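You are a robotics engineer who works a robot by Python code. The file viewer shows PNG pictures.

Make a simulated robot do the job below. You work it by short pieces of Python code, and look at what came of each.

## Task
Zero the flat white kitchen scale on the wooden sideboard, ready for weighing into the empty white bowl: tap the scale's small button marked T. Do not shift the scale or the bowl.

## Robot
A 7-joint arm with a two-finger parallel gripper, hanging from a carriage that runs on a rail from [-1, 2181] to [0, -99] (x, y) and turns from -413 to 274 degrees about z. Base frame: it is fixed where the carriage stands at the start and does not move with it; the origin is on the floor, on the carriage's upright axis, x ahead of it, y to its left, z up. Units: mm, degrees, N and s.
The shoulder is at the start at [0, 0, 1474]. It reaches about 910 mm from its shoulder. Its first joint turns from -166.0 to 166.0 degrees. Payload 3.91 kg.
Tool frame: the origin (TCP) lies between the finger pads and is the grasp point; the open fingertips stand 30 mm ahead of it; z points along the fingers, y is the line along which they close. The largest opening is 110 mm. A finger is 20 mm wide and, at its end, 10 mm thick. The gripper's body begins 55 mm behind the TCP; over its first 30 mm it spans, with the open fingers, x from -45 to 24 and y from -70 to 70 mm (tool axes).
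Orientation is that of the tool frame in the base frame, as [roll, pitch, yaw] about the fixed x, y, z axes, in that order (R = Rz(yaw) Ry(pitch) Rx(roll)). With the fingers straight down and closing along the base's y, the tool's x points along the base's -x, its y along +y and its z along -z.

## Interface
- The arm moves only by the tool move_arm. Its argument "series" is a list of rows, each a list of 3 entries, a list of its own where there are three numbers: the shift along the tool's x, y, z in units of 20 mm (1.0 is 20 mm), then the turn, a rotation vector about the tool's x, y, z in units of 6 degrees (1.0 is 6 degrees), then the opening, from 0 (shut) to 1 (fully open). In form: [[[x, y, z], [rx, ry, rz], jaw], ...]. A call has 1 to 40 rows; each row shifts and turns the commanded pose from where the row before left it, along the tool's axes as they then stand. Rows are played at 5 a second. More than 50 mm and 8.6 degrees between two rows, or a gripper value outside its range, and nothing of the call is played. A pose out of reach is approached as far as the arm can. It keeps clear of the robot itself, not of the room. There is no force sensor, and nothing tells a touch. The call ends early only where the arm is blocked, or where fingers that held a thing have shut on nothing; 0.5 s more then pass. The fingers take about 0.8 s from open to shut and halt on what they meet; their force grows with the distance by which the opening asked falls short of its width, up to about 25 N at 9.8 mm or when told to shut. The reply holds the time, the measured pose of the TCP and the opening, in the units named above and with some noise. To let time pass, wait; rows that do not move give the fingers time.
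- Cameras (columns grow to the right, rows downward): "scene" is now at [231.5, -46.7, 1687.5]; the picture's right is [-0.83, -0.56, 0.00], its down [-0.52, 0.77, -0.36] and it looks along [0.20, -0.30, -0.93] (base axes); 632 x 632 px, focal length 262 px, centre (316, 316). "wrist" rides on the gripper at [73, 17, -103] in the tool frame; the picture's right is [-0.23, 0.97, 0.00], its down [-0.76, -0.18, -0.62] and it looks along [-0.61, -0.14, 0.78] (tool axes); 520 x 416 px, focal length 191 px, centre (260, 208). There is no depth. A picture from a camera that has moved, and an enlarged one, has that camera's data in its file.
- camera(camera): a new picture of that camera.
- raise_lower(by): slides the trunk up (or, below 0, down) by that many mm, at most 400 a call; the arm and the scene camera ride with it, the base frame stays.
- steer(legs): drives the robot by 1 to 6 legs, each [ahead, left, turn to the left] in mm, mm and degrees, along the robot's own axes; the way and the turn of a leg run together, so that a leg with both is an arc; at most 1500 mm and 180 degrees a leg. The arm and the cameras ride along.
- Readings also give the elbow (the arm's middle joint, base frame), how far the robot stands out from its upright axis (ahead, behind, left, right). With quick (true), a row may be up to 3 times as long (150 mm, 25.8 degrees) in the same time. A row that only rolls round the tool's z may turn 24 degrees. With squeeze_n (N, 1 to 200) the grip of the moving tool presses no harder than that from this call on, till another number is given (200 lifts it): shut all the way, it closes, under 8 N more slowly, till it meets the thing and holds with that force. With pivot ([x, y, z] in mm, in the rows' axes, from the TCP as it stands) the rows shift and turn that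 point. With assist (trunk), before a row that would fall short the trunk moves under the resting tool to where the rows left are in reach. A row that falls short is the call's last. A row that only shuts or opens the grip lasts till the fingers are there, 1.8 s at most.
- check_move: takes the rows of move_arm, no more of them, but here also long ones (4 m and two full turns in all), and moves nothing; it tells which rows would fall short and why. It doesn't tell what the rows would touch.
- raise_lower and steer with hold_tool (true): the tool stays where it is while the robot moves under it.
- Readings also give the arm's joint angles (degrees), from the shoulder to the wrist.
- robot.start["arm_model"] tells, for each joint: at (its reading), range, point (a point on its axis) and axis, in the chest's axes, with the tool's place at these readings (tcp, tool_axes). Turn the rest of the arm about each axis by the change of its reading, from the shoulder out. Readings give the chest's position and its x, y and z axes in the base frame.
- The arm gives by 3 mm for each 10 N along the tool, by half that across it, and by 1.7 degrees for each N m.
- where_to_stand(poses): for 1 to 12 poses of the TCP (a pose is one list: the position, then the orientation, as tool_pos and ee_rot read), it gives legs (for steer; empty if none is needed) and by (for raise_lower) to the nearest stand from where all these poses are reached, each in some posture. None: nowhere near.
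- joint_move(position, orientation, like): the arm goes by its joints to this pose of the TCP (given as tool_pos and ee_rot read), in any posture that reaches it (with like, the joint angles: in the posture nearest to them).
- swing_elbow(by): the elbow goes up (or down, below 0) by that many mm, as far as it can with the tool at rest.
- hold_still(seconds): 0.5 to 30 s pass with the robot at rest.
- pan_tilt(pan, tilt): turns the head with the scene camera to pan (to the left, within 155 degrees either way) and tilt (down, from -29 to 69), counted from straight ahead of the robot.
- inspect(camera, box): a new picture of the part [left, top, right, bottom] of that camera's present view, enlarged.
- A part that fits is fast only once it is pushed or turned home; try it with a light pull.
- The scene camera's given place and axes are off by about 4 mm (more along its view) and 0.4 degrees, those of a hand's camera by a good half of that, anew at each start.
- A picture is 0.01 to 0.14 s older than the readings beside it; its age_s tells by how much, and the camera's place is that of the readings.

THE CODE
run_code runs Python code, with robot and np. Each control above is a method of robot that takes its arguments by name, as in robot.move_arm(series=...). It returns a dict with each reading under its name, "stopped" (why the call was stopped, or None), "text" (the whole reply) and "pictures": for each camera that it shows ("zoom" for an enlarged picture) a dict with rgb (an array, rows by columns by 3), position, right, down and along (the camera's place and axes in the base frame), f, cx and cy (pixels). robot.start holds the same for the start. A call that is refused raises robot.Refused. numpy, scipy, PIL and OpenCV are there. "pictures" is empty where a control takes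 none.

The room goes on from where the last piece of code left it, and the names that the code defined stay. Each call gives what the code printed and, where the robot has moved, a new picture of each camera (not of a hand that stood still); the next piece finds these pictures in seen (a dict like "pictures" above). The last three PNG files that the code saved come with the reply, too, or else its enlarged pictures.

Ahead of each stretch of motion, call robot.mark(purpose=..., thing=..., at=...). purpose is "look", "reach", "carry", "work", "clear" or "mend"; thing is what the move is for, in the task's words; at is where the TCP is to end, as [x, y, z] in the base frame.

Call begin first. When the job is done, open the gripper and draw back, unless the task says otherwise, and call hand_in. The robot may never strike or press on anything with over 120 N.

Request:
begin()

```text
The code runs in /workdir/runs/start0.
clock: 0.0
tool_pos: [542.1, 29.8, 1094.8]
ee_rot: [-179.9, 0.0, 179.9]
grip_width: 109.8
joint angles: [-9.1, 31.2, 8.7, 84.0, -4.9, -114.8, -0.4]
elbow: [213.6, 27.7, 1190.4]
trunk travel left (down, up): [-396.0, 184.0]
robot x, y, heading: [-1.2, 0.6, -0.0]
stands out: [587.0, 94.0, 99.0, 118.0]
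chest position: [-0.2, -0.1, 1473.6]
chest axes: [[1.0, 0.0, 0.0], [0.0, 1.0, 0.0], [0.0, 0.0, 1.0]]
head pan, tilt: [-56.0, 68.8]
at 0 s; pictures: scene, wrist
```

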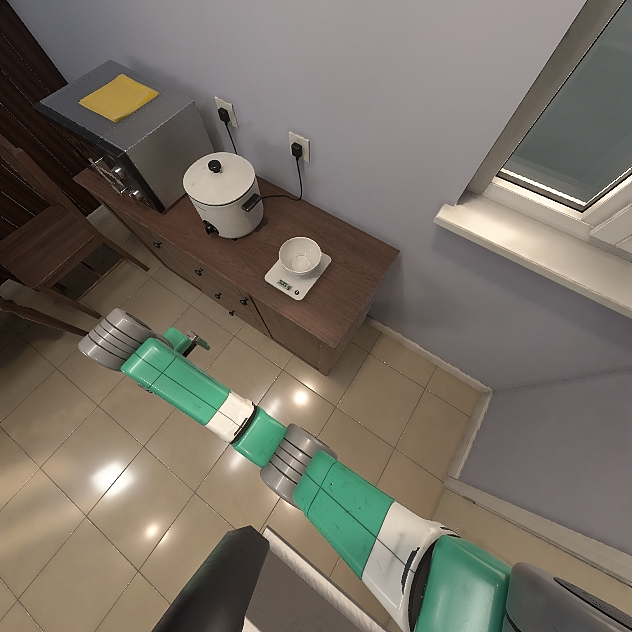

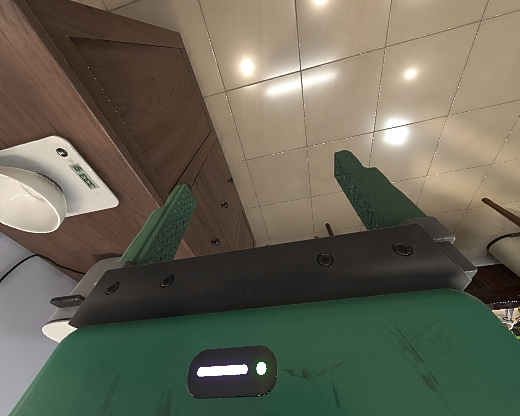

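```python
print(robot.start.keys())
print(robot.start['text'])
print(robot.start['arm_model'])
for k,p in robot.start['pictures'].items():
    print(k,{a:b for a,b in p.items() if a!='rgb'})
z1=robot.inspect(camera='scene',box=[250,220,350,320])
z2=robot.inspect(camera='wrist',box=[20,120,130,230])
from PIL import Image
for n,z in (('z1',z1),('z2',z2)):
    p=z['pictures']['zoom']
    print({a:b for a,b in p.items() if a!='rgb'},p['rgb'].shape)
    Image.fromarray(p['rgb']).save(n+'.png')
```

```text
dict_keys(['stopped', 'text', 'clock', 'tool_pos', 'ee_rot', 'grip_width', 'joint angles', 'elbow', 'trunk travel left (down, up)', 'robot x, y, heading', 'stands out', 'chest position', 'chest axes', 'head pan, tilt', 'pictures', 'arm_model'])
clock: 0.0
tool_pos: [542.1, 29.8, 1094.8]
ee_rot: [-179.9, 0.0, 179.9]
grip_width: 109.8
joint angles: [-9.1, 31.2, 8.7, 84.0, -4.9, -114.8, -0.4]
elbow: [213.6, 27.7, 1190.4]
trunk travel left (down, up): [-396.0, 184.0]
robot x, y, heading: [-1.2, 0.6, -0.0]
stands out: [587.0, 94.0, 99.0, 118.0]
chest position: [-0.2, -0.1, 1473.6]
chest axes: [[1.0, 0.0, 0.0], [0.0, 1.0, 0.0], [0.0, 0.0, 1.0]]
head pan, tilt: [-56.0, 68.8]
{'at': [-9.09, 31.2, 8.67, 83.99, -4.93, -114.81, -0.42], 'range': [[-164.0, 164.0], [-66.0, 124.0], [-147.0, 147.0], [2.0, 147.0], [-164.0, 164.0], [-115.0, 115.0], [-172.0, 172.0]], 'point': [[0.0, 0.0, 102.8], [0.0, 0.0, 0.0], [54.6, 8.7, -91.2], [214.1, 28.5, -284.9], [329.8, 30.9, -272.6], [542.4, 29.3, -174.3], [542.4, 29.4, -244.3]], 'axis': [[0.0, 0.0, -1.0], [0.158, -0.9874, 0.0], [0.5115, 0.0818, -0.8554], [0.0288, -0.9965, -0.0781], [0.9076, -0.0067, 0.4197], [-0.0073, -1.0, -0.0001], [0.0001, 0.0001, -1.0]], 'slides': [False, False, False, False, False, False, False], 'tcp': [542.4, 29.4, -379.3],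 'tool_axes': [[-1.0, 0.0, -0.0001], [0.0, 1.0, 0.0001], [0.0001, 0.0001, -1.0]]}
scene {'position': array([ 231.5,  -46.7, 1687.5]), 'right': array([-0.8291, -0.5591,  0.    ]), 'down': array([-0.5211,  0.7728, -0.3624]), 'along': array([ 0.2026, -0.3004, -0.932 ]), 'f': 262.0, 'cx': 316.0, 'cy': 316.0, 'age_s': 0.032}
wrist {'position': array([ 468.7,   46.7, 1198.9]), 'right': array([ 2.257e-01,  9.742e-01, -3.000e-04]), 'down': array([ 0.7621, -0.1764,  0.6229]), 'along': array([ 0.6068, -0.1408, -0.7823]), 'f': 190.8, 'cx': 260.0, 'cy': 208.0, 'age_s': 0.048}
{'position': array([ 231.5,  -46.7, 1687.5]), 'right': array([-0.8291, -0.5591,  0.    ]), 'down': array([-0.5211,  0.7728, -0.3624]), 'along': array([ 0.2026, -0.3004, -0.932 ]), 'f': 1655.7, 'cx': 417.1, 'cy': 606.7, 'age_s': 0.032} (632, 632, 3)
{'position': array([ 468.7,   46.7, 1198.9]), 'right': array([ 2.257e-01,  9.742e-01, -3.000e-04]), 'down': array([ 0.7621, -0.1764,  0.6229]), 'along': array([ 0.6068, -0.1408, -0.7823]), 'f': 721.4, 'cx': 959.6, 'cy': 332.8, 'age_s': 0.048} (416, 520, 3)
at 0 s; pictures: z1.png, z2.png
```

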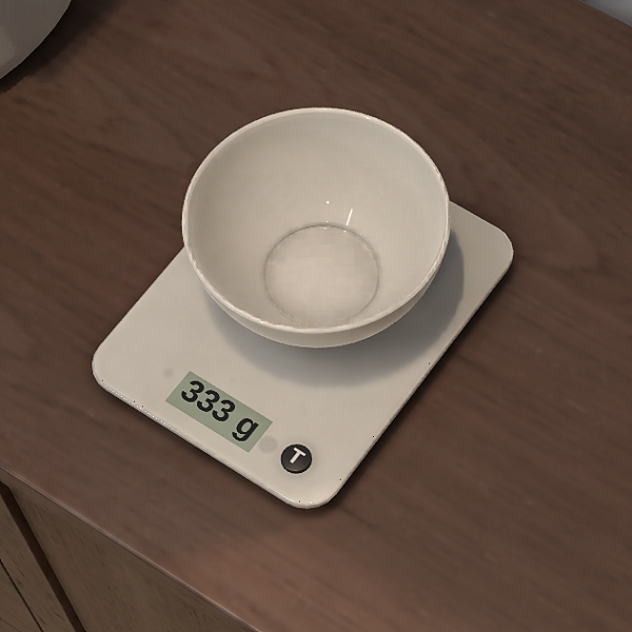

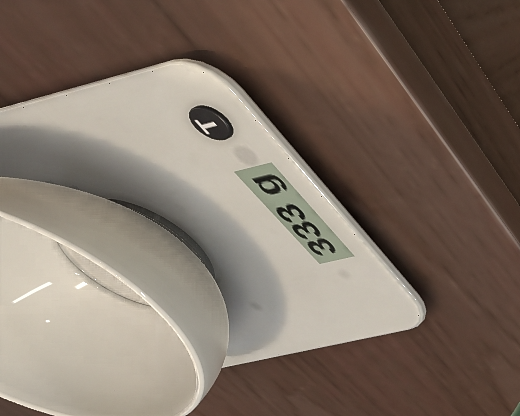

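```python
def ray(p,u,v):
    d=p['along']+p['right']*(u-p['cx'])/p['f']+p['down']*(v-p['cy'])/p['f']
    return np.array(p['position']),d/np.linalg.norm(d)
def tri(*rs):
    A=np.zeros((3,3));b=np.zeros(3)
    for o,d in rs:
        M=np.eye(3)-np.outer(d,d);A+=M;b+=M@o
    x=np.linalg.solve(A,b)
    return x,[round(float(np.linalg.norm(np.cross(x-o,d))),1) for o,d in rs]
def onz(p,u,v,z):
    o,d=ray(p,u,v);return o+d*(z-o[2])/d[2]
def proj(p,x):
    r=np.array(x)-p['position'];a=r@p['along']
    return np.array([p['cx']+p['f']*(r@p['right'])/a,p['cy']+p['f']*(r@p['down'])/a])
P1=z1['pictures']['zoom'];P2=z2['pictures']['zoom']
np.set_printoptions(precision=1,suppress=True)
for n,a,b in [('T',(296,458),(211,123)),('d1',(189,372),(320,264)),('d2',(272,421),(235,172)),('d3',(249,452),(271,163)),('d4',(166,401),(354,258))]:
    print(n,tri(ray(P1,*a),ray(P2,*b)))
z3=robot.inspect(camera='scene',box=[272,267,322,317])
z4=robot.inspect(camera='wrist',box=[42,135,82,175])
for n,z in (('z3',z3),('z4',z4)):
    p=z['pictures']['zoom']
    Image.fromarray(p['rgb']).save(n+'.png')
```

```text
T (array([ 522.6, -354.5,  846.9]), [1.3, 1.3])
d1 (array([ 606.1, -364.6,  847.6]), [1.9, 1.9])
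d2 (array([ 547.9, -366.3,  846.1]), [1.3, 1.3])
d3 (array([ 547.5, -343.1,  846.3]), [1.7, 1.7])
d4 (array([ 606.5, -342.3,  847.5]), [2.5, 2.5])
at 0 s; pictures: z3.png, z4.png
```

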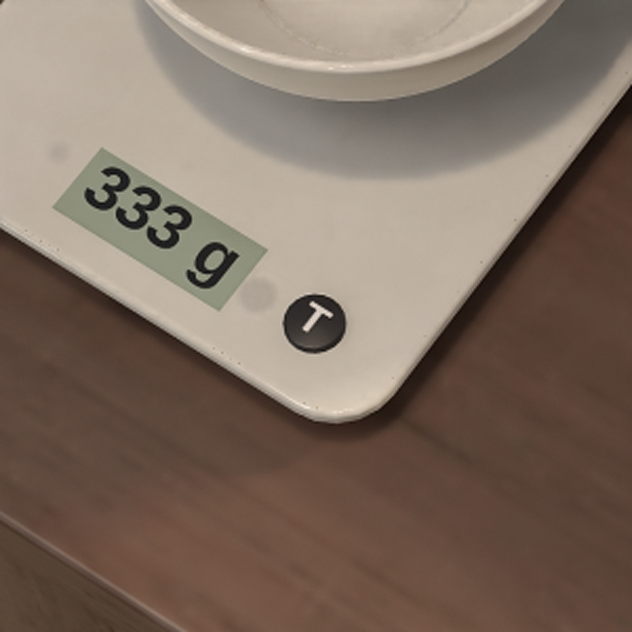

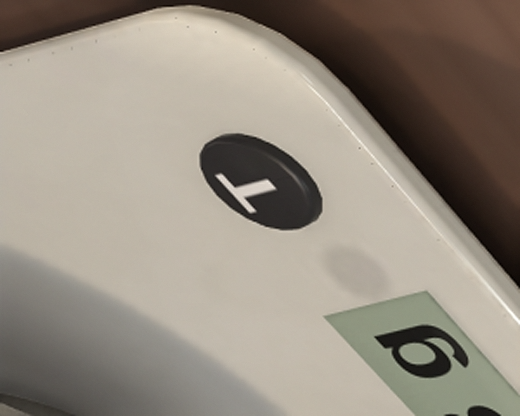

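```python
from scipy.optimize import least_squares
r1=[(183,222),(316,107),(449,212),(316,331),(225,137),(410,142),(222,300),(405,300)]
r2=[(0,212),(100,249),(160,300),(198,370),(192,410)]
def res(q):
    out=[]
    for p,pts in ((P1,r1),(P2,r2)):
        for a in pts:
            x=onz(p,*a,q[2]);out.append(np.hypot(x[0]-q[0],x[1]-q[1])-q[3])
    return out
s=least_squares(res,[570,-460,910,70]);print(s.x,s.fun)
for a in [(92,368),(310,508),(514,250),(450,203),(186,250)]: print(onz(P1,*a,846))
for a in [(0,466),(255,630)]: print('edge',onz(P1,*a,826))
S=robot.start['pictures']['scene']
for a in [(399,251),(334,347),(73,179),(262,212),(235,238)]: print('side',onz(S,*a,826))
P3=z3['pictures']['zoom'];P4=z4['pictures']['zoom']
print(tri(ray(P3,321,306),ray(P4,235,193)),tri(ray(P3,306,331),ray(P4,273,184)))
for a in [(283,323),(346,323),(315,293),(315,353)]: print(onz(P3,*a,848))
z5=robot.inspect(camera='wrist',box=[100,120,460,300])
Image.fromarray(z5['pictures']['zoom']['rgb']).save('z5.png')
z6=robot.inspect(camera='scene',box=[110,280,240,410])
Image.fromarray(z6['pictures']['zoom']['rgb']).save('z6.png')
```

```text
[ 577.6 -458.1  910.8   73.3] [-0.6 -0.2  1.4  0.2  0.4 -1.1 -0.3  0.7 -3.9  3.6  0.6 -2.6  1.9]
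[ 652.9 -335.6  846. ]
[ 497.1 -333.5  846. ]
[ 494. -539.  846.]
[ 543.9 -545.4  846. ]
[ 655.8 -429.9  846. ]
edge [ 667.2 -262.   826. ]
edge [ 485.6 -262.5  826. ]
side [ 302.3 -731.4  826. ]
side [ 305.7 -265.3  826. ]
side [1674.9 -262.4  826. ]
side [ 865.8 -584.4  826. ]
side [ 873.4 -420.5  826. ]
(array([ 523.1, -359.1,  848.6]), [1.2, 1.2]) (array([ 522.7, -350.6,  848.5]), [1.7, 1.7])
[ 527.9 -348.5  848. ]
[ 513.2 -358.5  848. ]
[ 525.9 -361.3  848. ]
[ 515. -346.  848.]
at 0 s; pictures: z5.png, z6.png
```

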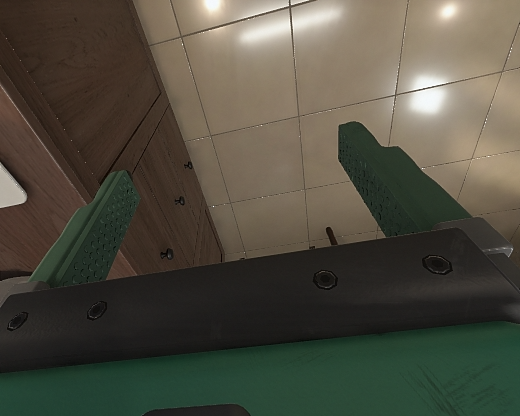

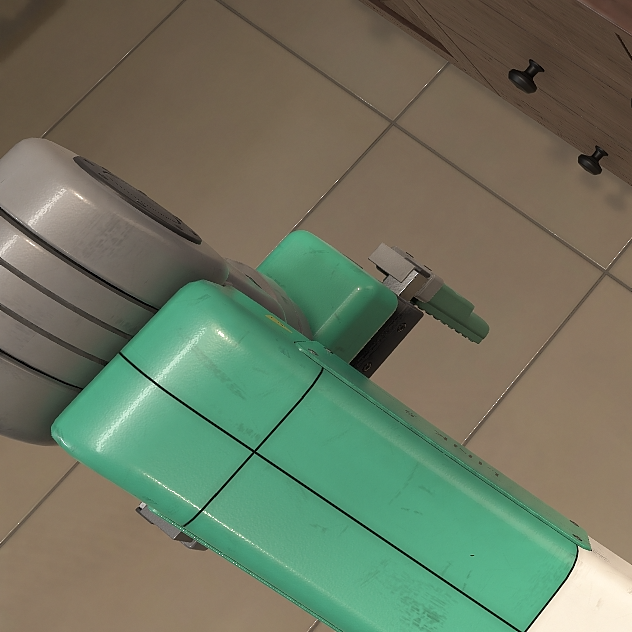

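```python
from scipy.spatial.transform import Rotation as Rot
def RM(e): return Rot.from_euler('xyz',e,degrees=True)
def rows_to(p0,R0,p1,R1,n,j0,j1,jn=None):
    rv=(R0.inv()*R1).as_rotvec();rows=[];pp=np.array(p0,float);Rp=R0
    jn=jn or n
    for i in range(1,n+1):
        t=i/n;s=t*t*(3-2*t)
        p=np.array(p0)+(np.array(p1)-np.array(p0))*s;R=R0*Rot.from_rotvec(rv*s)
        rows.append([(Rp.inv().apply(p-pp)/20).tolist(),((Rp.inv()*R).as_rotvec(degrees=True)/6).tolist(),float(j0+(j1-j0)*min(1,i/jn))])
        pp,Rp=p,R
    return rows
st=robot.start
R0=RM(st['ee_rot']);R1=RM([180,0,120])
hover=np.array([522.8,-354.8,848.6+30+40])
rows=rows_to(st['tool_pos'],R0,hover,R1,16,1,0,8)
print(robot.check_move(series=rows+[[[0,0,2.3],[0,0,0],0]])['text'])
```

```text
would fall short: row 14, 15, 16, 17 (row 14: the arm is stretched; short by 12.0 mm and 1.0 degrees; the last pose is in reach with the trunk moved by -100.0 mm; with assist the robot looks for a place from which the rows are in reach)
at 0 s; pictures: scene, wrist
```

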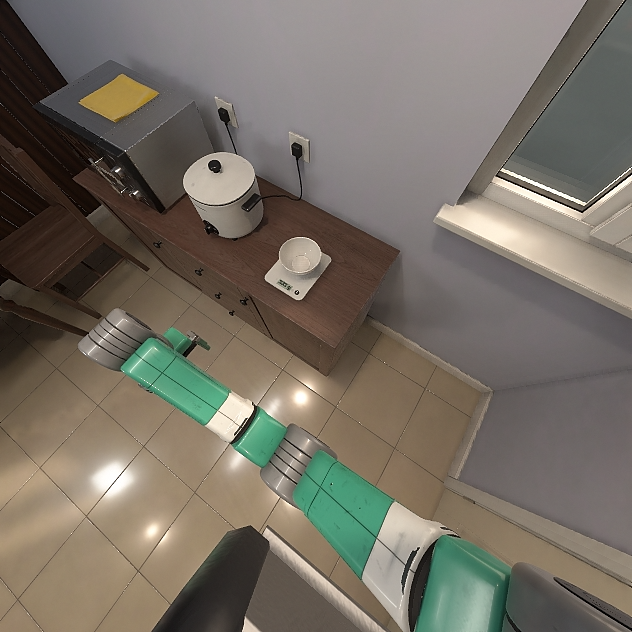

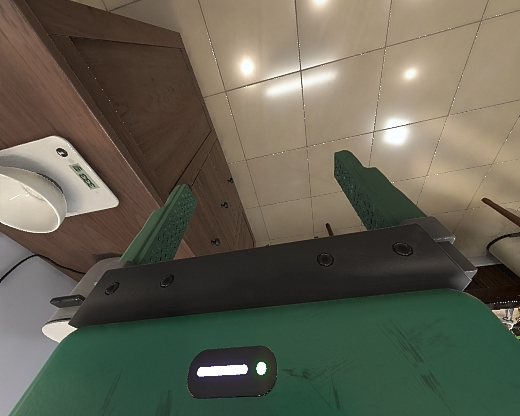

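```python
print(robot.where_to_stand(poses=[[*hover,180,0,120],[522.8,-354.8,872,180,0,120]])['text'])
z=robot.inspect(camera='scene',box=[150,432,450,632])
Image.fromarray(z['pictures']['zoom']['rgb']).save('z7.png')
```

```text
legs: [[0.0, -96.3, 0.0]]
by: -300.0
at 0 s; pictures: scene, wrist, z7.png
```

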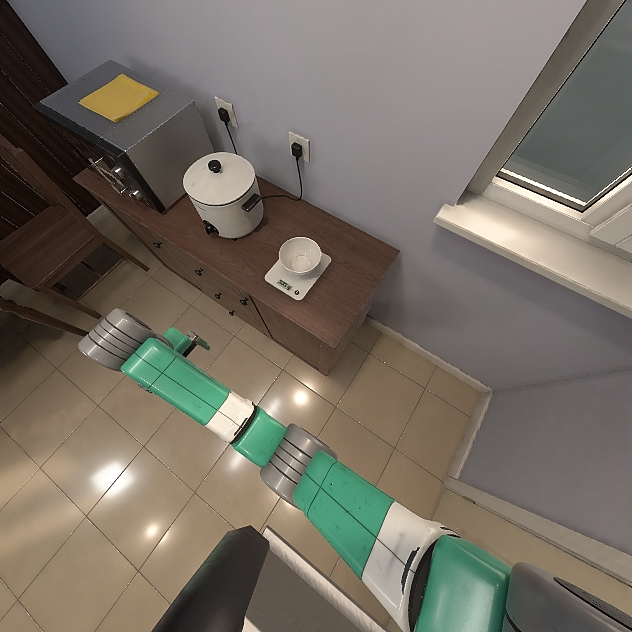

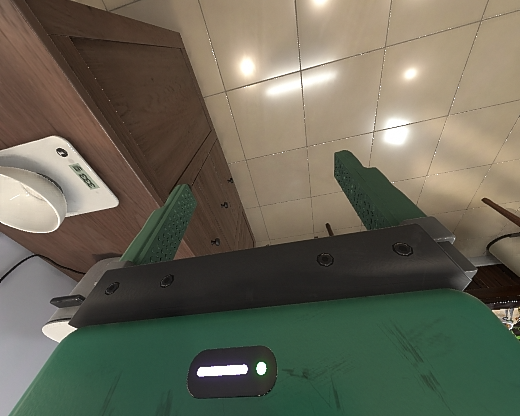

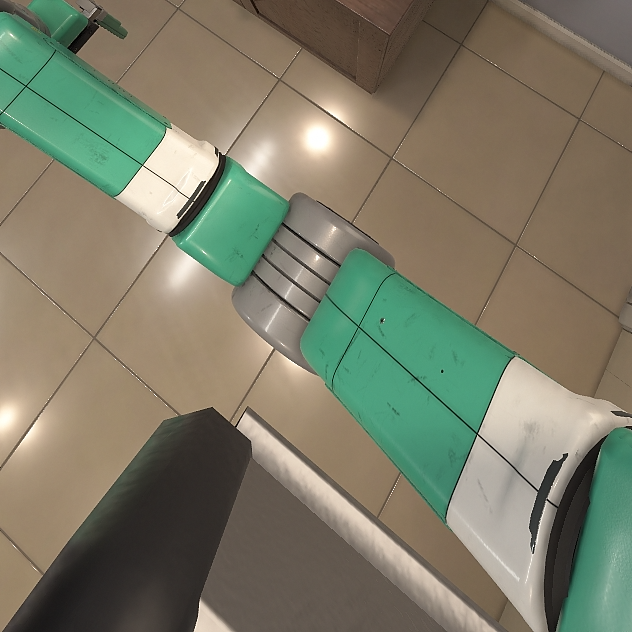

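```python
robot.mark(purpose='reach',thing="the scale's small button marked T",at=hover.tolist())
r=robot.raise_lower(by=-140)
print(r['text'])
rows=rows_to(r['tool_pos'],RM(r['ee_rot']),hover,R1,14,1,0,8)
print(robot.check_move(series=rows+[[[0,0,2.4],[0,0,0],0]])['text'])
w=robot.camera(camera='wrist')['pictures']['wrist'];sc=robot.camera(camera='scene')['pictures']['scene']
B=np.array([522.8,-354.8,848.6])
u,v=proj(sc,B);zs=robot.inspect(camera='scene',box=[int(u-40),int(v-50),int(u+40),int(v+30)])['pictures']['zoom']
Image.fromarray(zs['rgb']).save('zs.png');print(proj(zs,B),proj(w,B))
```

```text
clock: 2.3
tool_pos: [542.5, 29.7, 954.5]
ee_rot: [-179.9, 0.0, 179.9]
grip_width: 109.8
joint angles: [-9.2, 31.3, 8.8, 84.1, -5.0, -114.9, -0.5]
elbow: [212.5, 28.3, 1049.5]
trunk travel left (down, up): [-256.0, 324.0]
robot x, y, heading: [-1.2, 0.6, -0.0]
stands out: [588.0, 94.0, 99.0, 118.0]
chest position: [-0.3, 1.0, 1334.9]
chest axes: [[1.0, 0.0, 0.0], [0.0, 1.0, 0.0], [0.0, 0.0, 1.0]]
head pan, tilt: [-56.0, 68.8]
every row is in reach
[319.2 398.1] [-22.1 192.9]
at 2 s; pictures: scene, wrist, zs.png
```

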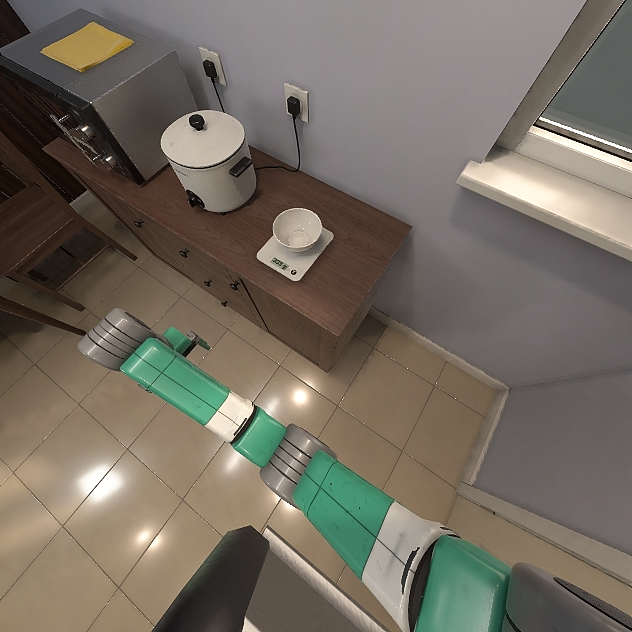

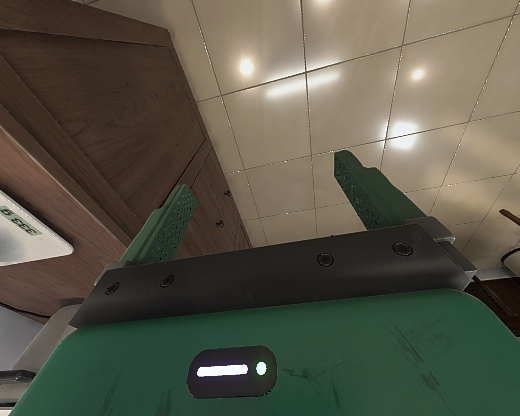

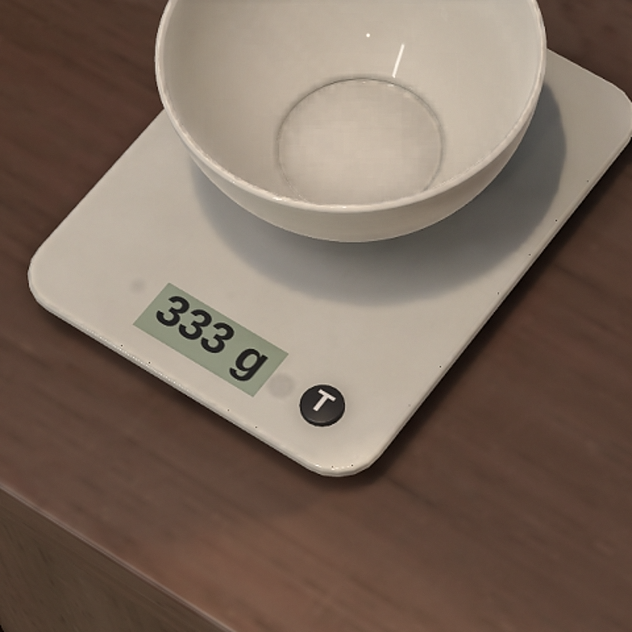

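```python
robot.mark(purpose='reach',thing="the scale's small button marked T",at=hover.tolist())
r=robot.move_arm(series=rows)
print(r['text'])
w=robot.camera(camera='wrist')['pictures']['wrist']
u,v=proj(w,B);print(u,v)
zw=robot.inspect(camera='wrist',box=[int(u-60),int(v-36),int(u+60),int(v+60)])['pictures']['zoom']
Image.fromarray(zw['rgb']).save('zw.png');print(proj(zw,B))
zw2=robot.inspect(camera='wrist',box=[int(u-40),int(v-20),int(u+40),int(v+44)])['pictures']['zoom']
Image.fromarray(zw2['rgb']).save('zw2.png');print(proj(zw2,B))
```

```text
clock: 5.6
tool_pos: [523.3, -354.8, 918.4]
ee_rot: [179.8, -0.2, 119.9]
grip_width: 0.3
joint angles: [24.3, 48.6, 23.4, 49.9, -17.2, -96.0, 18.1]
elbow: [258.4, -134.6, 1122.7]
joints allow a turn about the tool's z of: [160.0, -200.0]
trunk travel left (down, up): [-256.0, 324.0]
robot x, y, heading: [-1.2, 0.6, -0.0]
stands out: [583.0, 99.0, 94.0, 411.0]
chest position: [-0.4, 1.0, 1334.8]
chest axes: [[1.0, 0.0, -0.0001], [0.0, 1.0, 0.0], [0.0001, 0.0, 1.0]]
head pan, tilt: [-56.0, 68.8]
260.3595265413011 155.96779932144958
[261.6 160.3]
[262.3 136.4]
at 6 s; pictures: scene, wrist, zw.png, zw2.png
```

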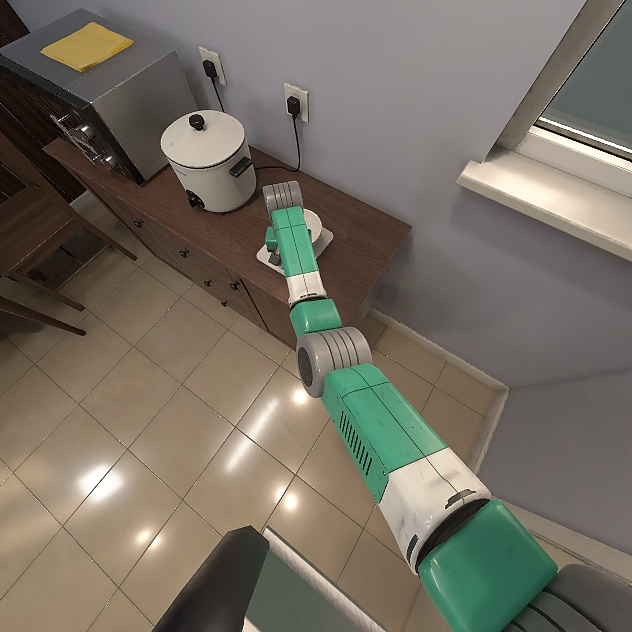

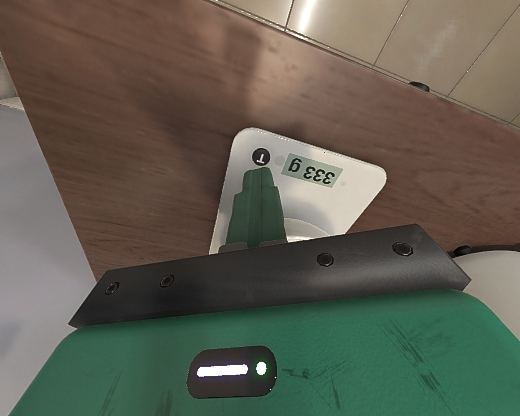

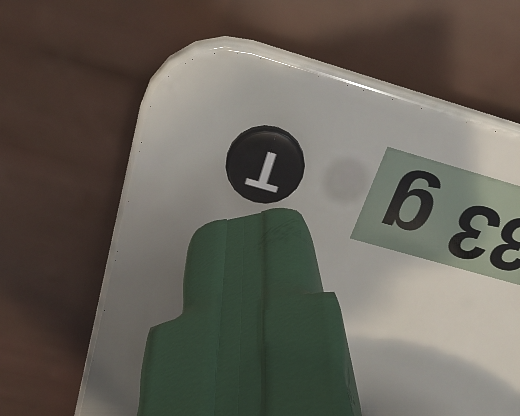

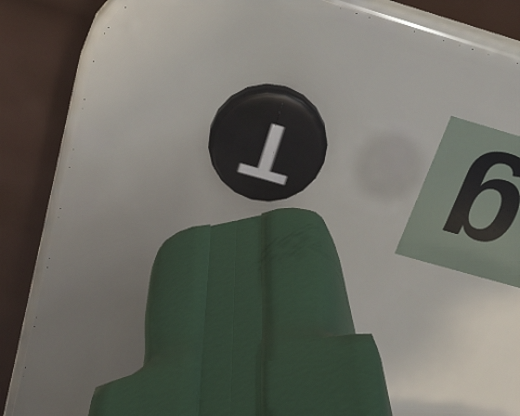

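```python
print('Tjunction',tri(ray(P3,321,306),ray(P4,235,193),ray(zw2,262,174)),tri(ray(P4,235,193),ray(zw2,262,174)))
print('Tfoot',tri(ray(P3,306,331),ray(P4,273,184),ray(zw2,277,125)),tri(ray(P4,273,184),ray(zw2,277,125)))
print('d2',tri(ray(P3,268,249),ray(P4,324,316),ray(zw2,395,253)),tri(ray(P4,324,316),ray(zw2,395,253)))
print('d3',tri(ray(P3,220,311),ray(P4,427,291),ray(zw2,451,116)),tri(ray(P4,427,291),ray(zw2,451,116)))
for a in [(208,143),(327,143),(268,84),(268,201),(268,145)]: print(onz(zw2,*a,848.5))
Rn=RM(r['ee_rot'])
for t in [(0,0,30),(6,0,30),(10,0,30),(6,10,30),(6,-10,30)]: print(t,proj(zw2,np.array(r['tool_pos'])+Rn.apply(t)))
```

```text
Tjunction (array([ 523.8, -360.1,  847.7]), [1.7, 0.7, 1.0]) (array([ 524.5, -360.9,  847.7]), [0.1, 0.1])
Tfoot (array([ 523.6, -352.1,  847.2]), [2.5, 1.2, 1.3]) (array([ 524.6, -353. ,  847.4]), [0.0, 0.0])
d2 (array([ 548.2, -367.6,  845.4]), [2.3, 0.9, 1.4]) (array([ 549.4, -369.1,  844.7]), [0.1, 0.1])
d3 (array([ 548.3, -344.2,  844.9]), [2.4, 1.1, 1.3]) (array([ 549.4, -345.2,  844.9]), [0.0, 0.0])
[ 515.4 -358.1  848.5]
[ 532.3 -353.1  848.5]
[ 521.3 -347.   848.5]
[ 526.6 -364.5  848.5]
[ 524.  -355.9  848.5]
(0, 0, 30) [267.8 267.9]
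(6, 0, 30) [256.6 224.6]
(10, 0, 30) [248.8 194.6]
(6, 10, 30) [338.6 207.2]
(6, -10, 30) [176.1 241.8]
at 6 s; pictures: none, as the robot has not moved
```

```python
p0=np.array(r['tool_pos'])
tgt=np.array([524.2,-356.2,874.3])
def line_rows(p,pts,R,j=0):
    out=[]
    for q in pts:
        q=np.array(q,float);out.append([(R.inv().apply(q-p)/20).tolist(),[0,0,0],j]);p=q
    return out
robot.mark(purpose='work',thing="the scale's small button marked T",at=tgt.tolist())
rp=robot.move_arm(series=line_rows(p0,[[523.6,-355.3,910],[524,-355.9,898],[*tgt[:2],888],[*tgt[:2],881.5],[*tgt[:2],878.3],[*tgt[:2],876],tgt],Rn))
up=tgt+[0,0,60]
robot.mark(purpose='clear',thing="the scale's small button marked T",at=up.tolist())
r=robot.move_arm(series=line_rows(tgt,[tgt+[0,0,d] for d in (8,26,47,60)],Rn))
print(rp['text']);print(r['text'])
Image.fromarray(rp['pictures']['wrist']['rgb']).crop((180,110,400,260)).resize((880,600),Image.LANCZOS).save('press.png')
zz=robot.inspect(camera='wrist',box=[210,100,390,244])['pictures']['zoom']
Image.fromarray(zz['rgb']).save('after.png')
```

```text
clock: 7.4
tool_pos: [523.6, -354.7, 874.2]
ee_rot: [179.9, -0.2, 119.9]
grip_width: 0.3
joint angles: [25.9, 49.4, 23.2, 40.7, -17.2, -87.9, 19.3]
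elbow: [257.3, -141.7, 1127.0]
joints allow a turn about the tool's z of: [160.0, -200.0]
trunk travel left (down, up): [-256.0, 324.0]
robot x, y, heading: [-1.2, 0.6, -0.0]
stands out: [584.0, 99.0, 95.0, 411.0]
chest position: [-0.4, 1.0, 1334.8]
chest axes: [[1.0, 0.0, -0.0001], [0.0, 1.0, 0.0], [0.0001, 0.0, 1.0]]
head pan, tilt: [-56.0, 68.8]
clock: 8.7
tool_pos: [524.5, -356.4, 934.3]
ee_rot: [179.8, -0.1, 119.9]
grip_width: 0.3
joint angles: [24.2, 49.2, 22.9, 51.5, -17.1, -98.0, 18.0]
elbow: [260.6, -132.6, 1130.2]
joints allow a turn about the tool's z of: [170.0, -210.0]
trunk travel left (down, up): [-256.0, 324.0]
robot x, y, heading: [-1.2, 0.6, -0.0]
stands out: [585.0, 99.0, 94.0, 412.0]
chest position: [-0.3, 1.0, 1334.8]
chest axes: [[1.0, 0.0, 0.0], [0.0, 1.0, 0.0], [0.0, 0.0, 1.0]]
head pan, tilt: [-56.0, 68.8]
Traceback (most recent call last):
  File "code9", line 14, in <module>
    Image.fromarray(rp['pictures']['wrist']['rgb']).crop((180,110,400,260)).resize((880,600),Image.LANCZOS).save('press.png')
                    ~~~~~~~~~~~~~~^^^^^^^^^
KeyError: 'wrist'
at 9 s; pictures: scene, wrist
```

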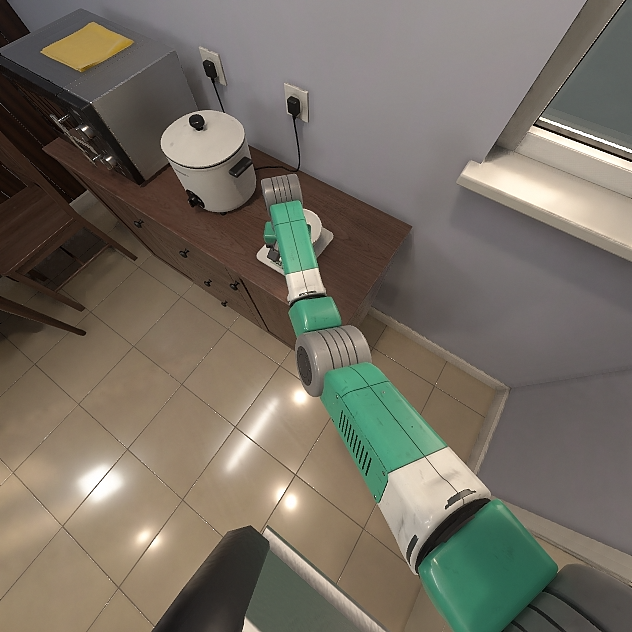

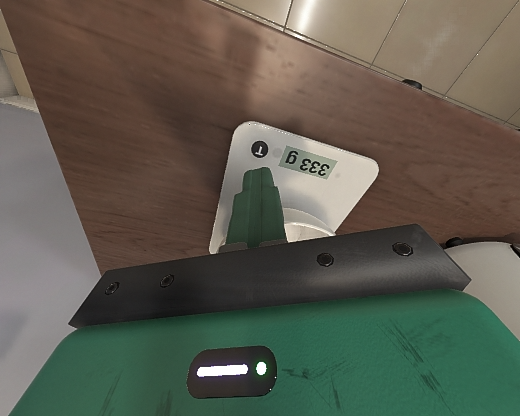

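```python
r=robot.hold_still(seconds=1.0)
print(r['tool_pos'],r['ee_rot'])
zz=robot.inspect(camera='wrist',box=[240,110,340,190])['pictures']['zoom']
Image.fromarray(zz['rgb']).save('after.png')
for x in ([524.5,-360.9,847.7],[524.6,-353,847.4],[549.4,-369.1,844.7],[549.4,-345.2,844.9]): print(proj(zz,x))
zt=robot.inspect(camera='wrist',box=[230,158,290,206])['pictures']['zoom']
Image.fromarray(zt['rgb']).save('tip.png')
```

```text
[524.4, -356.5, 934.0] [179.8, -0.2, 119.9]
[106.6 219.9]
[118.9 182.1]
[207.9 283. ]
[250.6 176.1]
at 10 s; pictures: scene, wrist, after.png, tip.png
```

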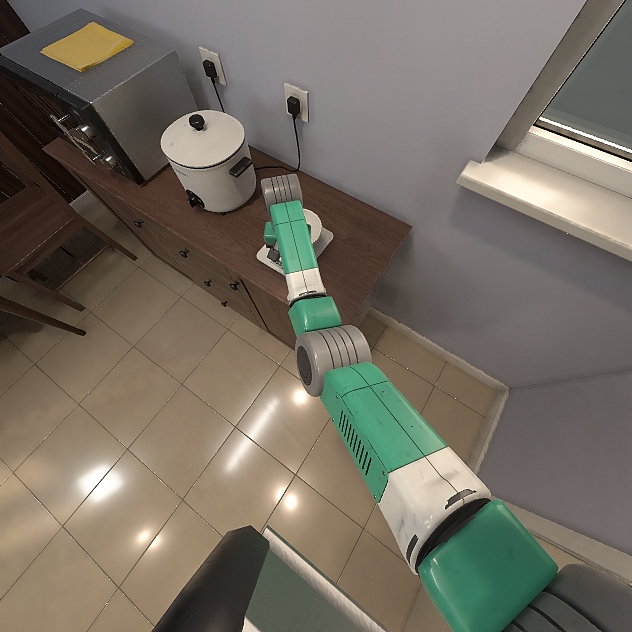

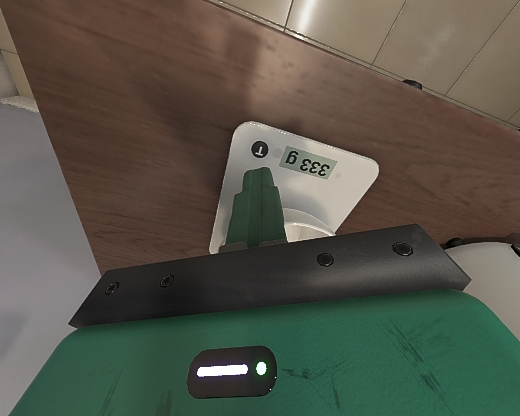

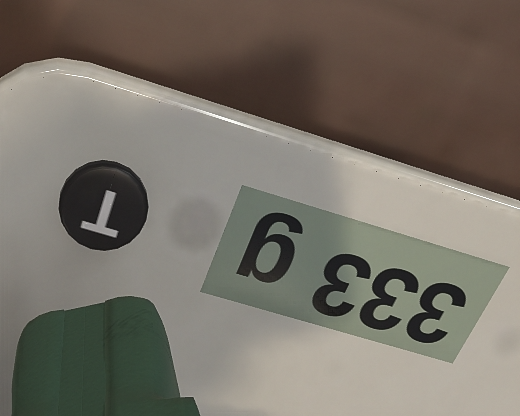

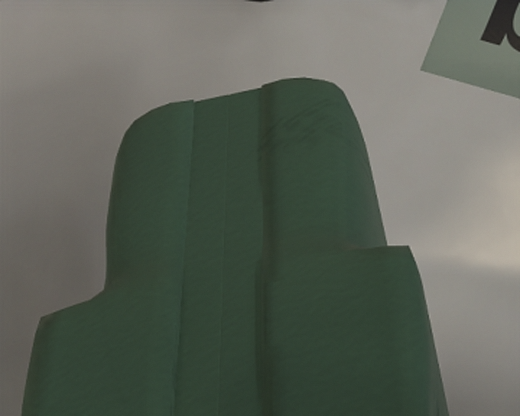

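```python
import cv2
def rect(p,z,x0=485,x1=665,y0=-400,y1=-320,s=6):
    X,Y=np.meshgrid(np.arange(x1,x0,-1/s),np.arange(y0,y1,1/s))
    Rr=np.stack([X,Y,np.full_like(X,z)],-1)-p['position']
    a=Rr@p['along'];u=p['cx']+p['f']*(Rr@p['right'])/a-0.5;v=p['cy']+p['f']*(Rr@p['down'])/a-0.5
    return cv2.remap(p['rgb'],u.astype('f4'),v.astype('f4'),cv2.INTER_CUBIC)
zb=robot.inspect(camera='wrist',box=[210,100,390,244])['pictures']['zoom']
ims=[rect(p,845,s=4) for p in (P1,zs,P2,w,zw,zb)]
Image.fromarray(np.vstack([np.hstack(ims[0:2]),np.hstack(ims[2:4]),np.hstack(ims[4:6])])).save('rect.png')
for n,p in (('P1',P1),('P3',P3),('zs',zs),('P2',P2),('w',w),('zb',zb),('zz',zz)):
    im=cv2.GaussianBlur(rect(p,845,535,620,-380,-330,10).astype('f4'),(0,0),1)
    g=(im[...,1]-im[...,0])/(im.sum(-1)+30)
    th=(np.percentile(g,92)+np.percentile(g,25))/2
    m=(g>th).astype('u1');m=cv2.morphologyEx(m,cv2.MORPH_OPEN,np.ones((5,5)))
    cs,_=cv2.findContours(m,cv2.RETR_EXTERNAL,cv2.CHAIN_APPROX_NONE);c=max(cs,key=cv2.contourArea)
    (cx,cy),(a,b),an=cv2.minAreaRect(c)
    print(n,round(620-cx/10,1),round(-380+cy/10,1),round(a/10,2),round(b/10,2),round(an,1),round(cv2.contourArea(cv2.convexHull(c))**.5/10,2),p['position'])
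```

```text
P1 575.7 -354.3 23.8 59.4 90.0 37.44 [ 231.5  -46.7 1687.5]
P3 575.8 -354.3 59.3 23.8 0.0 37.47 [ 231.5  -46.7 1687.5]
zs 575.5 -354.1 23.7 59.3 90.0 37.4 [ 231.5  -46.7 1547.4]
P2 579.1 -356.9 23.9 59.9 90.0 37.71 [ 468.7   46.7 1198.9]
w 578.9 -356.9 24.29 59.72 89.4 37.55 [ 500.9 -283.8 1023.6]
zb 578.3 -359.3 24.2 60.0 90.0 37.94 [ 501.6 -286.6 1039. ]
zz 578.4 -359.3 24.2 59.9 90.0 37.94 [ 501.6 -286.6 1039. ]
at 10 s; pictures: rect.png
```

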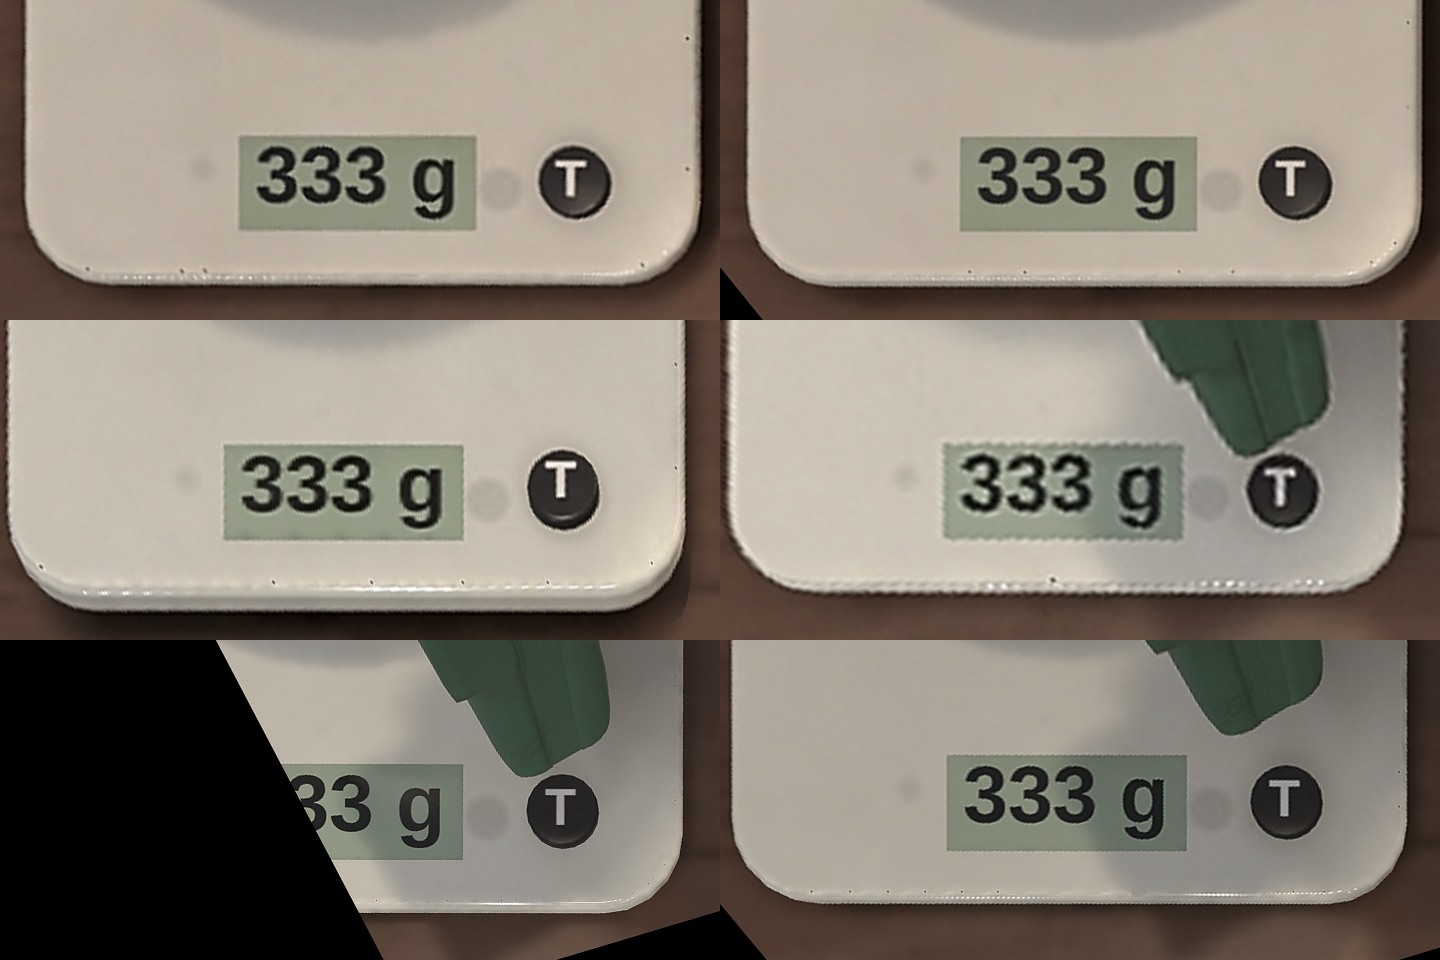

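```python
def tool_ray(p,rd,u,v,dy=0):
    o,d=ray(p,u,v);R=RM(rd['ee_rot'])
    return R.inv().apply(o-np.array(rd['tool_pos']))-np.array([0,dy,0]),R.inv().apply(d)
P5=z5['pictures']['zoom']
Image.fromarray(P5['rgb']).crop((320,105,420,185)).resize((800,640),Image.BICUBIC).save('a.png')
Image.fromarray(P5['rgb']).crop((60,155,160,235)).resize((800,640),Image.BICUBIC).save('b.png')
for n,a,b,dy in [('Rstep',(409,246),(398,146),54.75),('Lstep',(40,317),(78,210),-54.75),('Rtip',(262,85),(340,125),54.75),('Ltip',(193,100),(122,171),-54.75)]:
    print(n,tri(tool_ray(zt,r,*a),tool_ray(P5,st,*b,dy)))
```

```text
Rstep (array([ 14.1,  11.5, -11.7]), [0.7, 0.7])
Lstep (array([  9.8, -15.8,  -5.7]), [0.3, 0.3])
Rtip (array([11. ,  0.8, 21.6]), [0.5, 0.5])
Ltip (array([ 7.5, -6.3, 28.5]), [0.5, 0.5])
at 10 s; pictures: a.png, b.png
```

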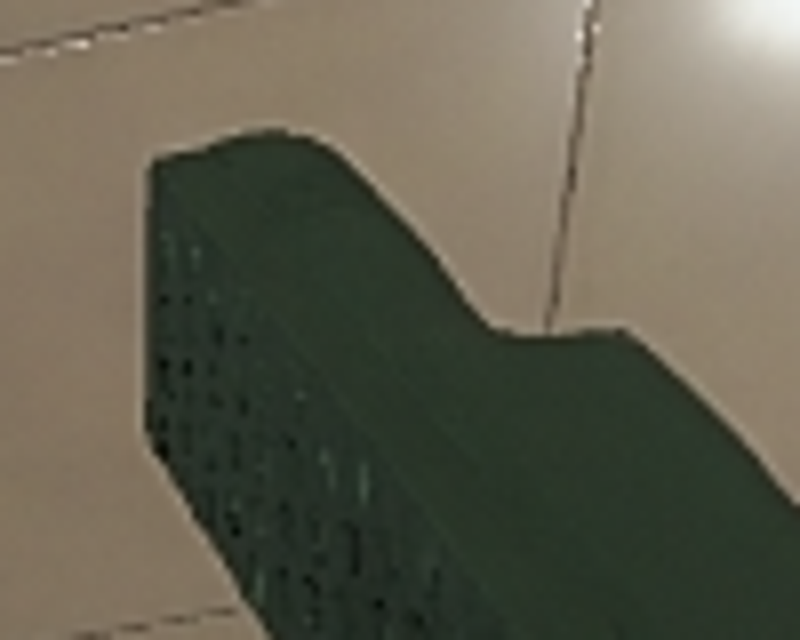

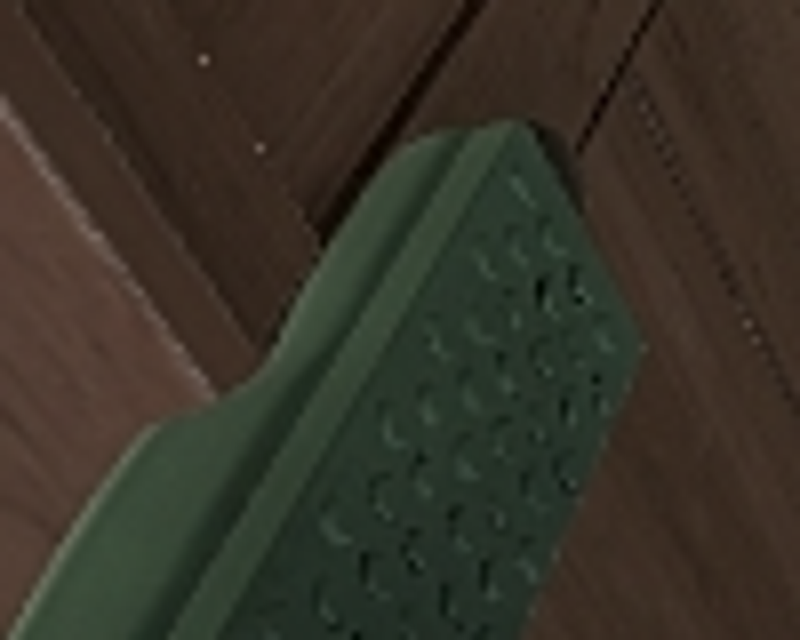

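```python
Rc=(320+152/8,105+162/8);Lc=(60+520/8,155+120/8);Rf=(320+145/8,105+432/8);Lf=(60+643/8,155+348/8)
print('near',tri(tool_ray(P5,st,*Rc,54.9),tool_ray(P5,st,*Lc,-54.9)),tri(tool_ray(P5,st,*Rc,54.9),tool_ray(P5,st,*Lc,-54.9),tool_ray(zt,r,228,94)))
print('far',tri(tool_ray(P5,st,*Rf,54.9),tool_ray(P5,st,*Lf,-54.9)))
print(onz(zz,104,206,847.5))
w2=robot.camera(camera='wrist')['pictures']['wrist']
a=rect(w,826,330,800,-420,-240,3);b=rect(w2,826,330,800,-420,-240,3)
Image.fromarray(np.vstack([a,b])).save('rect.png')
for sl in (slice(60,420),slice(1000,1400)):
    A=cv2.cvtColor(a[:,sl],cv2.COLOR_RGB2GRAY).astype('f4');Bb=cv2.cvtColor(b[:,sl],cv2.COLOR_RGB2GRAY).astype('f4')
    print(cv2.findTransformECC(A,Bb,np.eye(2,3,dtype='f4'),cv2.MOTION_TRANSLATION)[1][:,2]/3)
```

```text
near (array([11.8,  0. , 21.3]), [0.1, 0.1]) (array([11.5, -0.7, 20.9]), [0.7, 0.9, 1.5])
far (array([-7.2, -0. , 21.4]), [0.3, 0.3])
[ 523.2 -358.4  847.5]
[2.3 0.1]
[ 2.6 -2. ]
at 10 s; pictures: rect.png
```

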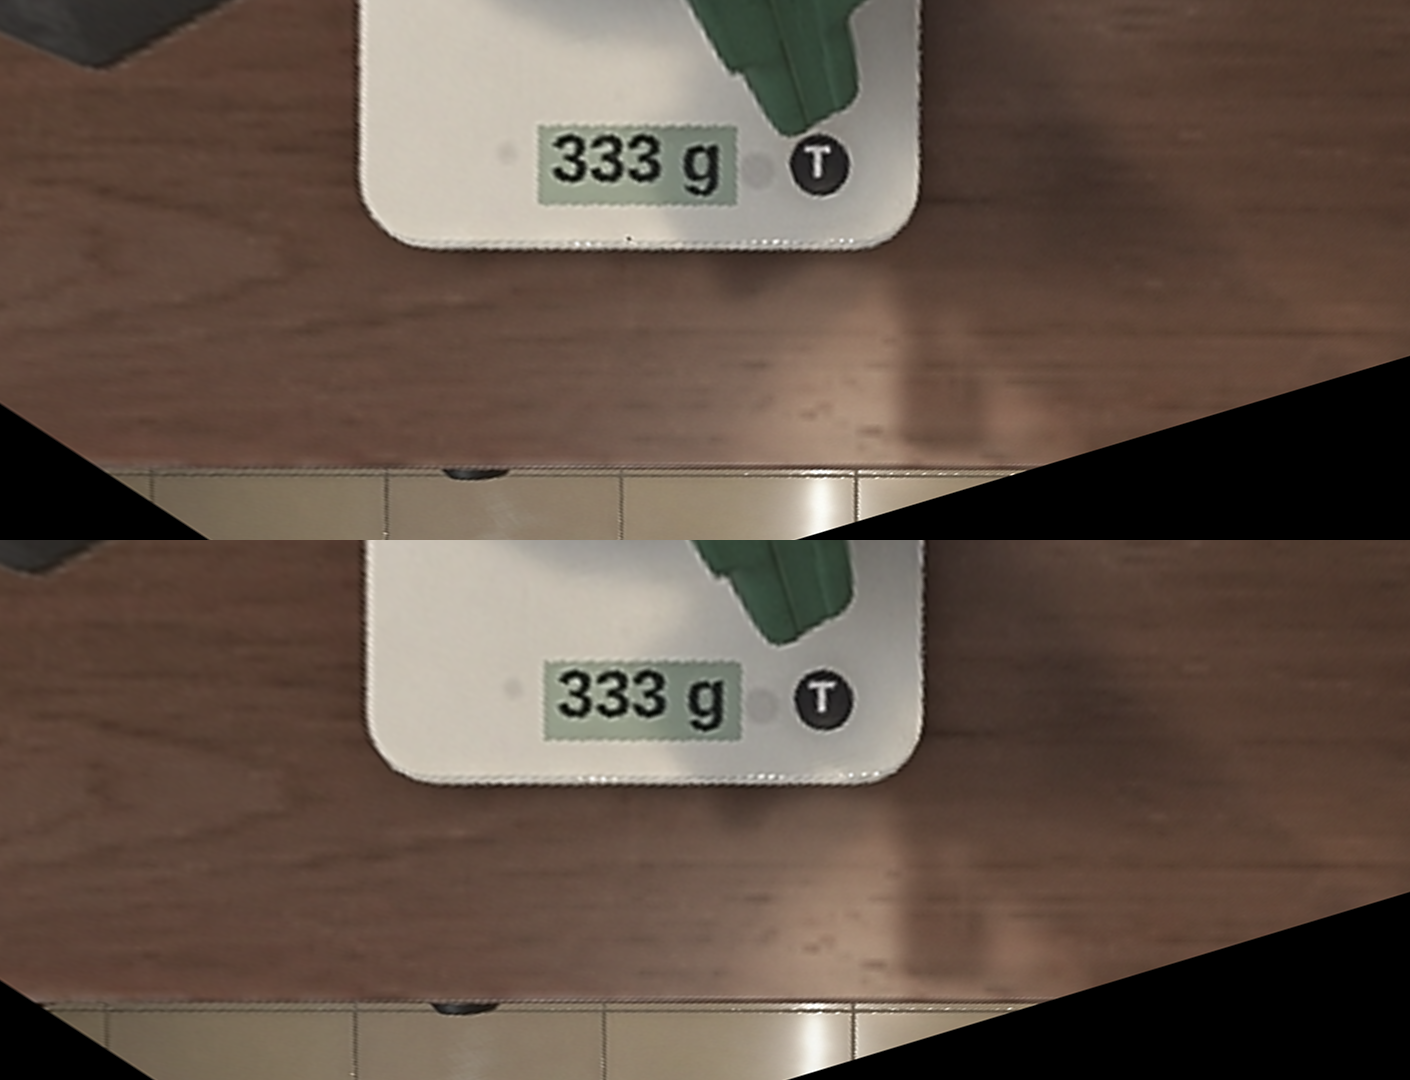

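```python
cur=up.copy()
tgt=np.array([525.2,-357.0,871.3])
robot.mark(purpose='work',thing="the scale's small button marked T",at=tgt.tolist())
rp=robot.move_arm(series=line_rows(cur,[[524.5,-356.4,924],[525,-356.8,906],[*tgt[:2],890],[*tgt[:2],880],[*tgt[:2],875.5],[*tgt[:2],873],tgt],Rn))
cur=tgt.copy()
print(rp['text'])
zp=robot.inspect(camera='wrist',box=[215,130,375,258])['pictures']['zoom']
Image.fromarray(zp['rgb']).save('press.png')
zp2=robot.inspect(camera='wrist',box=[230,150,290,198])['pictures']['zoom']
Image.fromarray(zp2['rgb']).save('press2.png')
```

```text
clock: 11.4
tool_pos: [523.8, -357.6, 870.1]
ee_rot: [179.9, -0.2, 119.9]
grip_width: 0.3
joint angles: [26.6, 50.3, 22.7, 38.2, -17.1, -86.5, 19.6]
elbow: [257.7, -144.5, 1130.5]
joints allow a turn about the tool's z of: [160.0, -200.0]
trunk travel left (down, up): [-256.0, 324.0]
robot x, y, heading: [-1.2, 0.6, -0.0]
stands out: [586.0, 99.0, 95.0, 413.0]
chest position: [-0.3, 1.0, 1334.8]
chest axes: [[1.0, 0.0, 0.0], [0.0, 1.0, 0.0], [0.0, 0.0, 1.0]]
head pan, tilt: [-56.0, 68.8]
at 11 s; pictures: scene, wrist, press.png, press2.png
```

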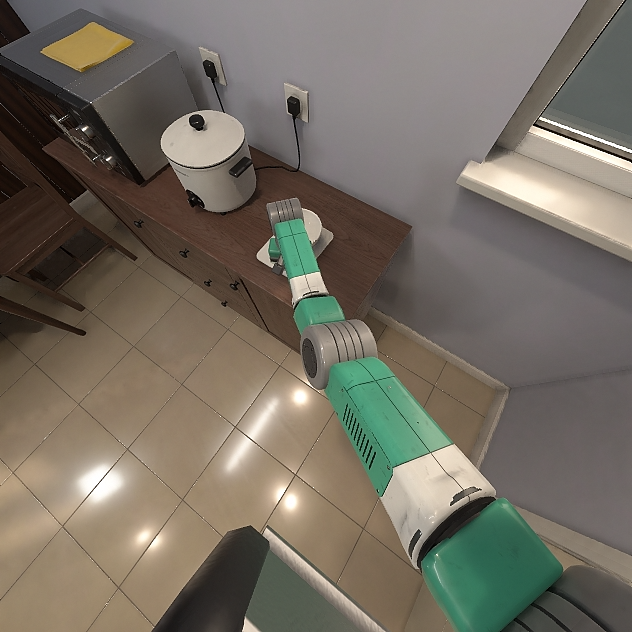

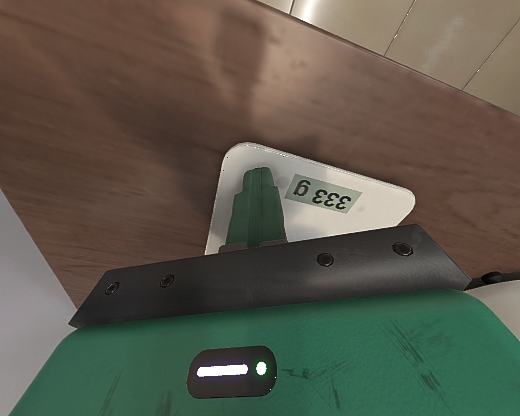

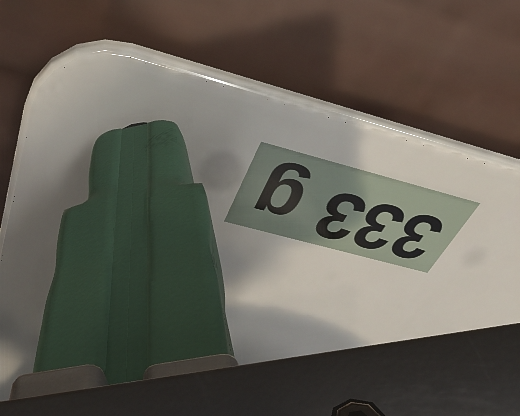

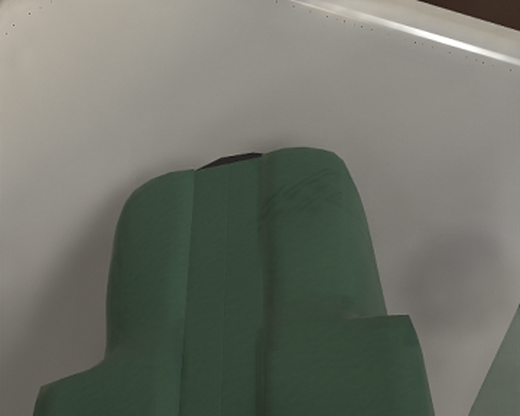

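```python
cs=[(261,142),(480,204),(428,273),(224,221)]
for z in (843,845,847):
    q=[onz(zp,*a,z) for a in cs];print(z,np.mean(q,0),[round(float(np.linalg.norm(q[i]-q[i-1])),2) for i in range(4)])
q=[onz(zz,*a,845) for a in [(242,185),(510,268),(455,363),(200,291)]];print(np.mean(q,0),[round(float(np.linalg.norm(q[i]-q[i-1])),2) for i in range(4)])
Image.fromarray(np.vstack([rect(p,845,500,620,-380,-330,10) for p in (zz,zp)])).save('rect.png')
for zb_ in (845,846,847.5): print(zb_,onz(zp2,228,157,zb_))
a=np.arange(0,360,5);circ=np.array([[523.2+8.9*np.cos(t),-358.4+8.9*np.sin(t),845] for t in np.radians(a)])
im=zp2['rgb'].copy()
for c in circ: cv2.circle(im,tuple(int(x) for x in proj(zp2,c)),1,(255,0,0),-1)
Image.fromarray(im).save('ov.png')
```

```text
843 [ 580.4 -359.3  843. ] [24.07, 60.76, 24.06, 60.97]
845 [ 579.3 -358.2  845. ] [23.7, 59.84, 23.7, 60.05]
847 [ 578.1 -357.2  847. ] [23.34, 58.92, 23.33, 59.13]
[ 578.6 -359.3  845. ] [23.85, 60.19, 23.61, 60.58]
845 [ 519.6 -350.3  845. ]
846 [ 519.5 -349.9  846. ]
847.5 [ 519.3 -349.1  847.5]
at 11 s; pictures: rect.png, ov.png
```

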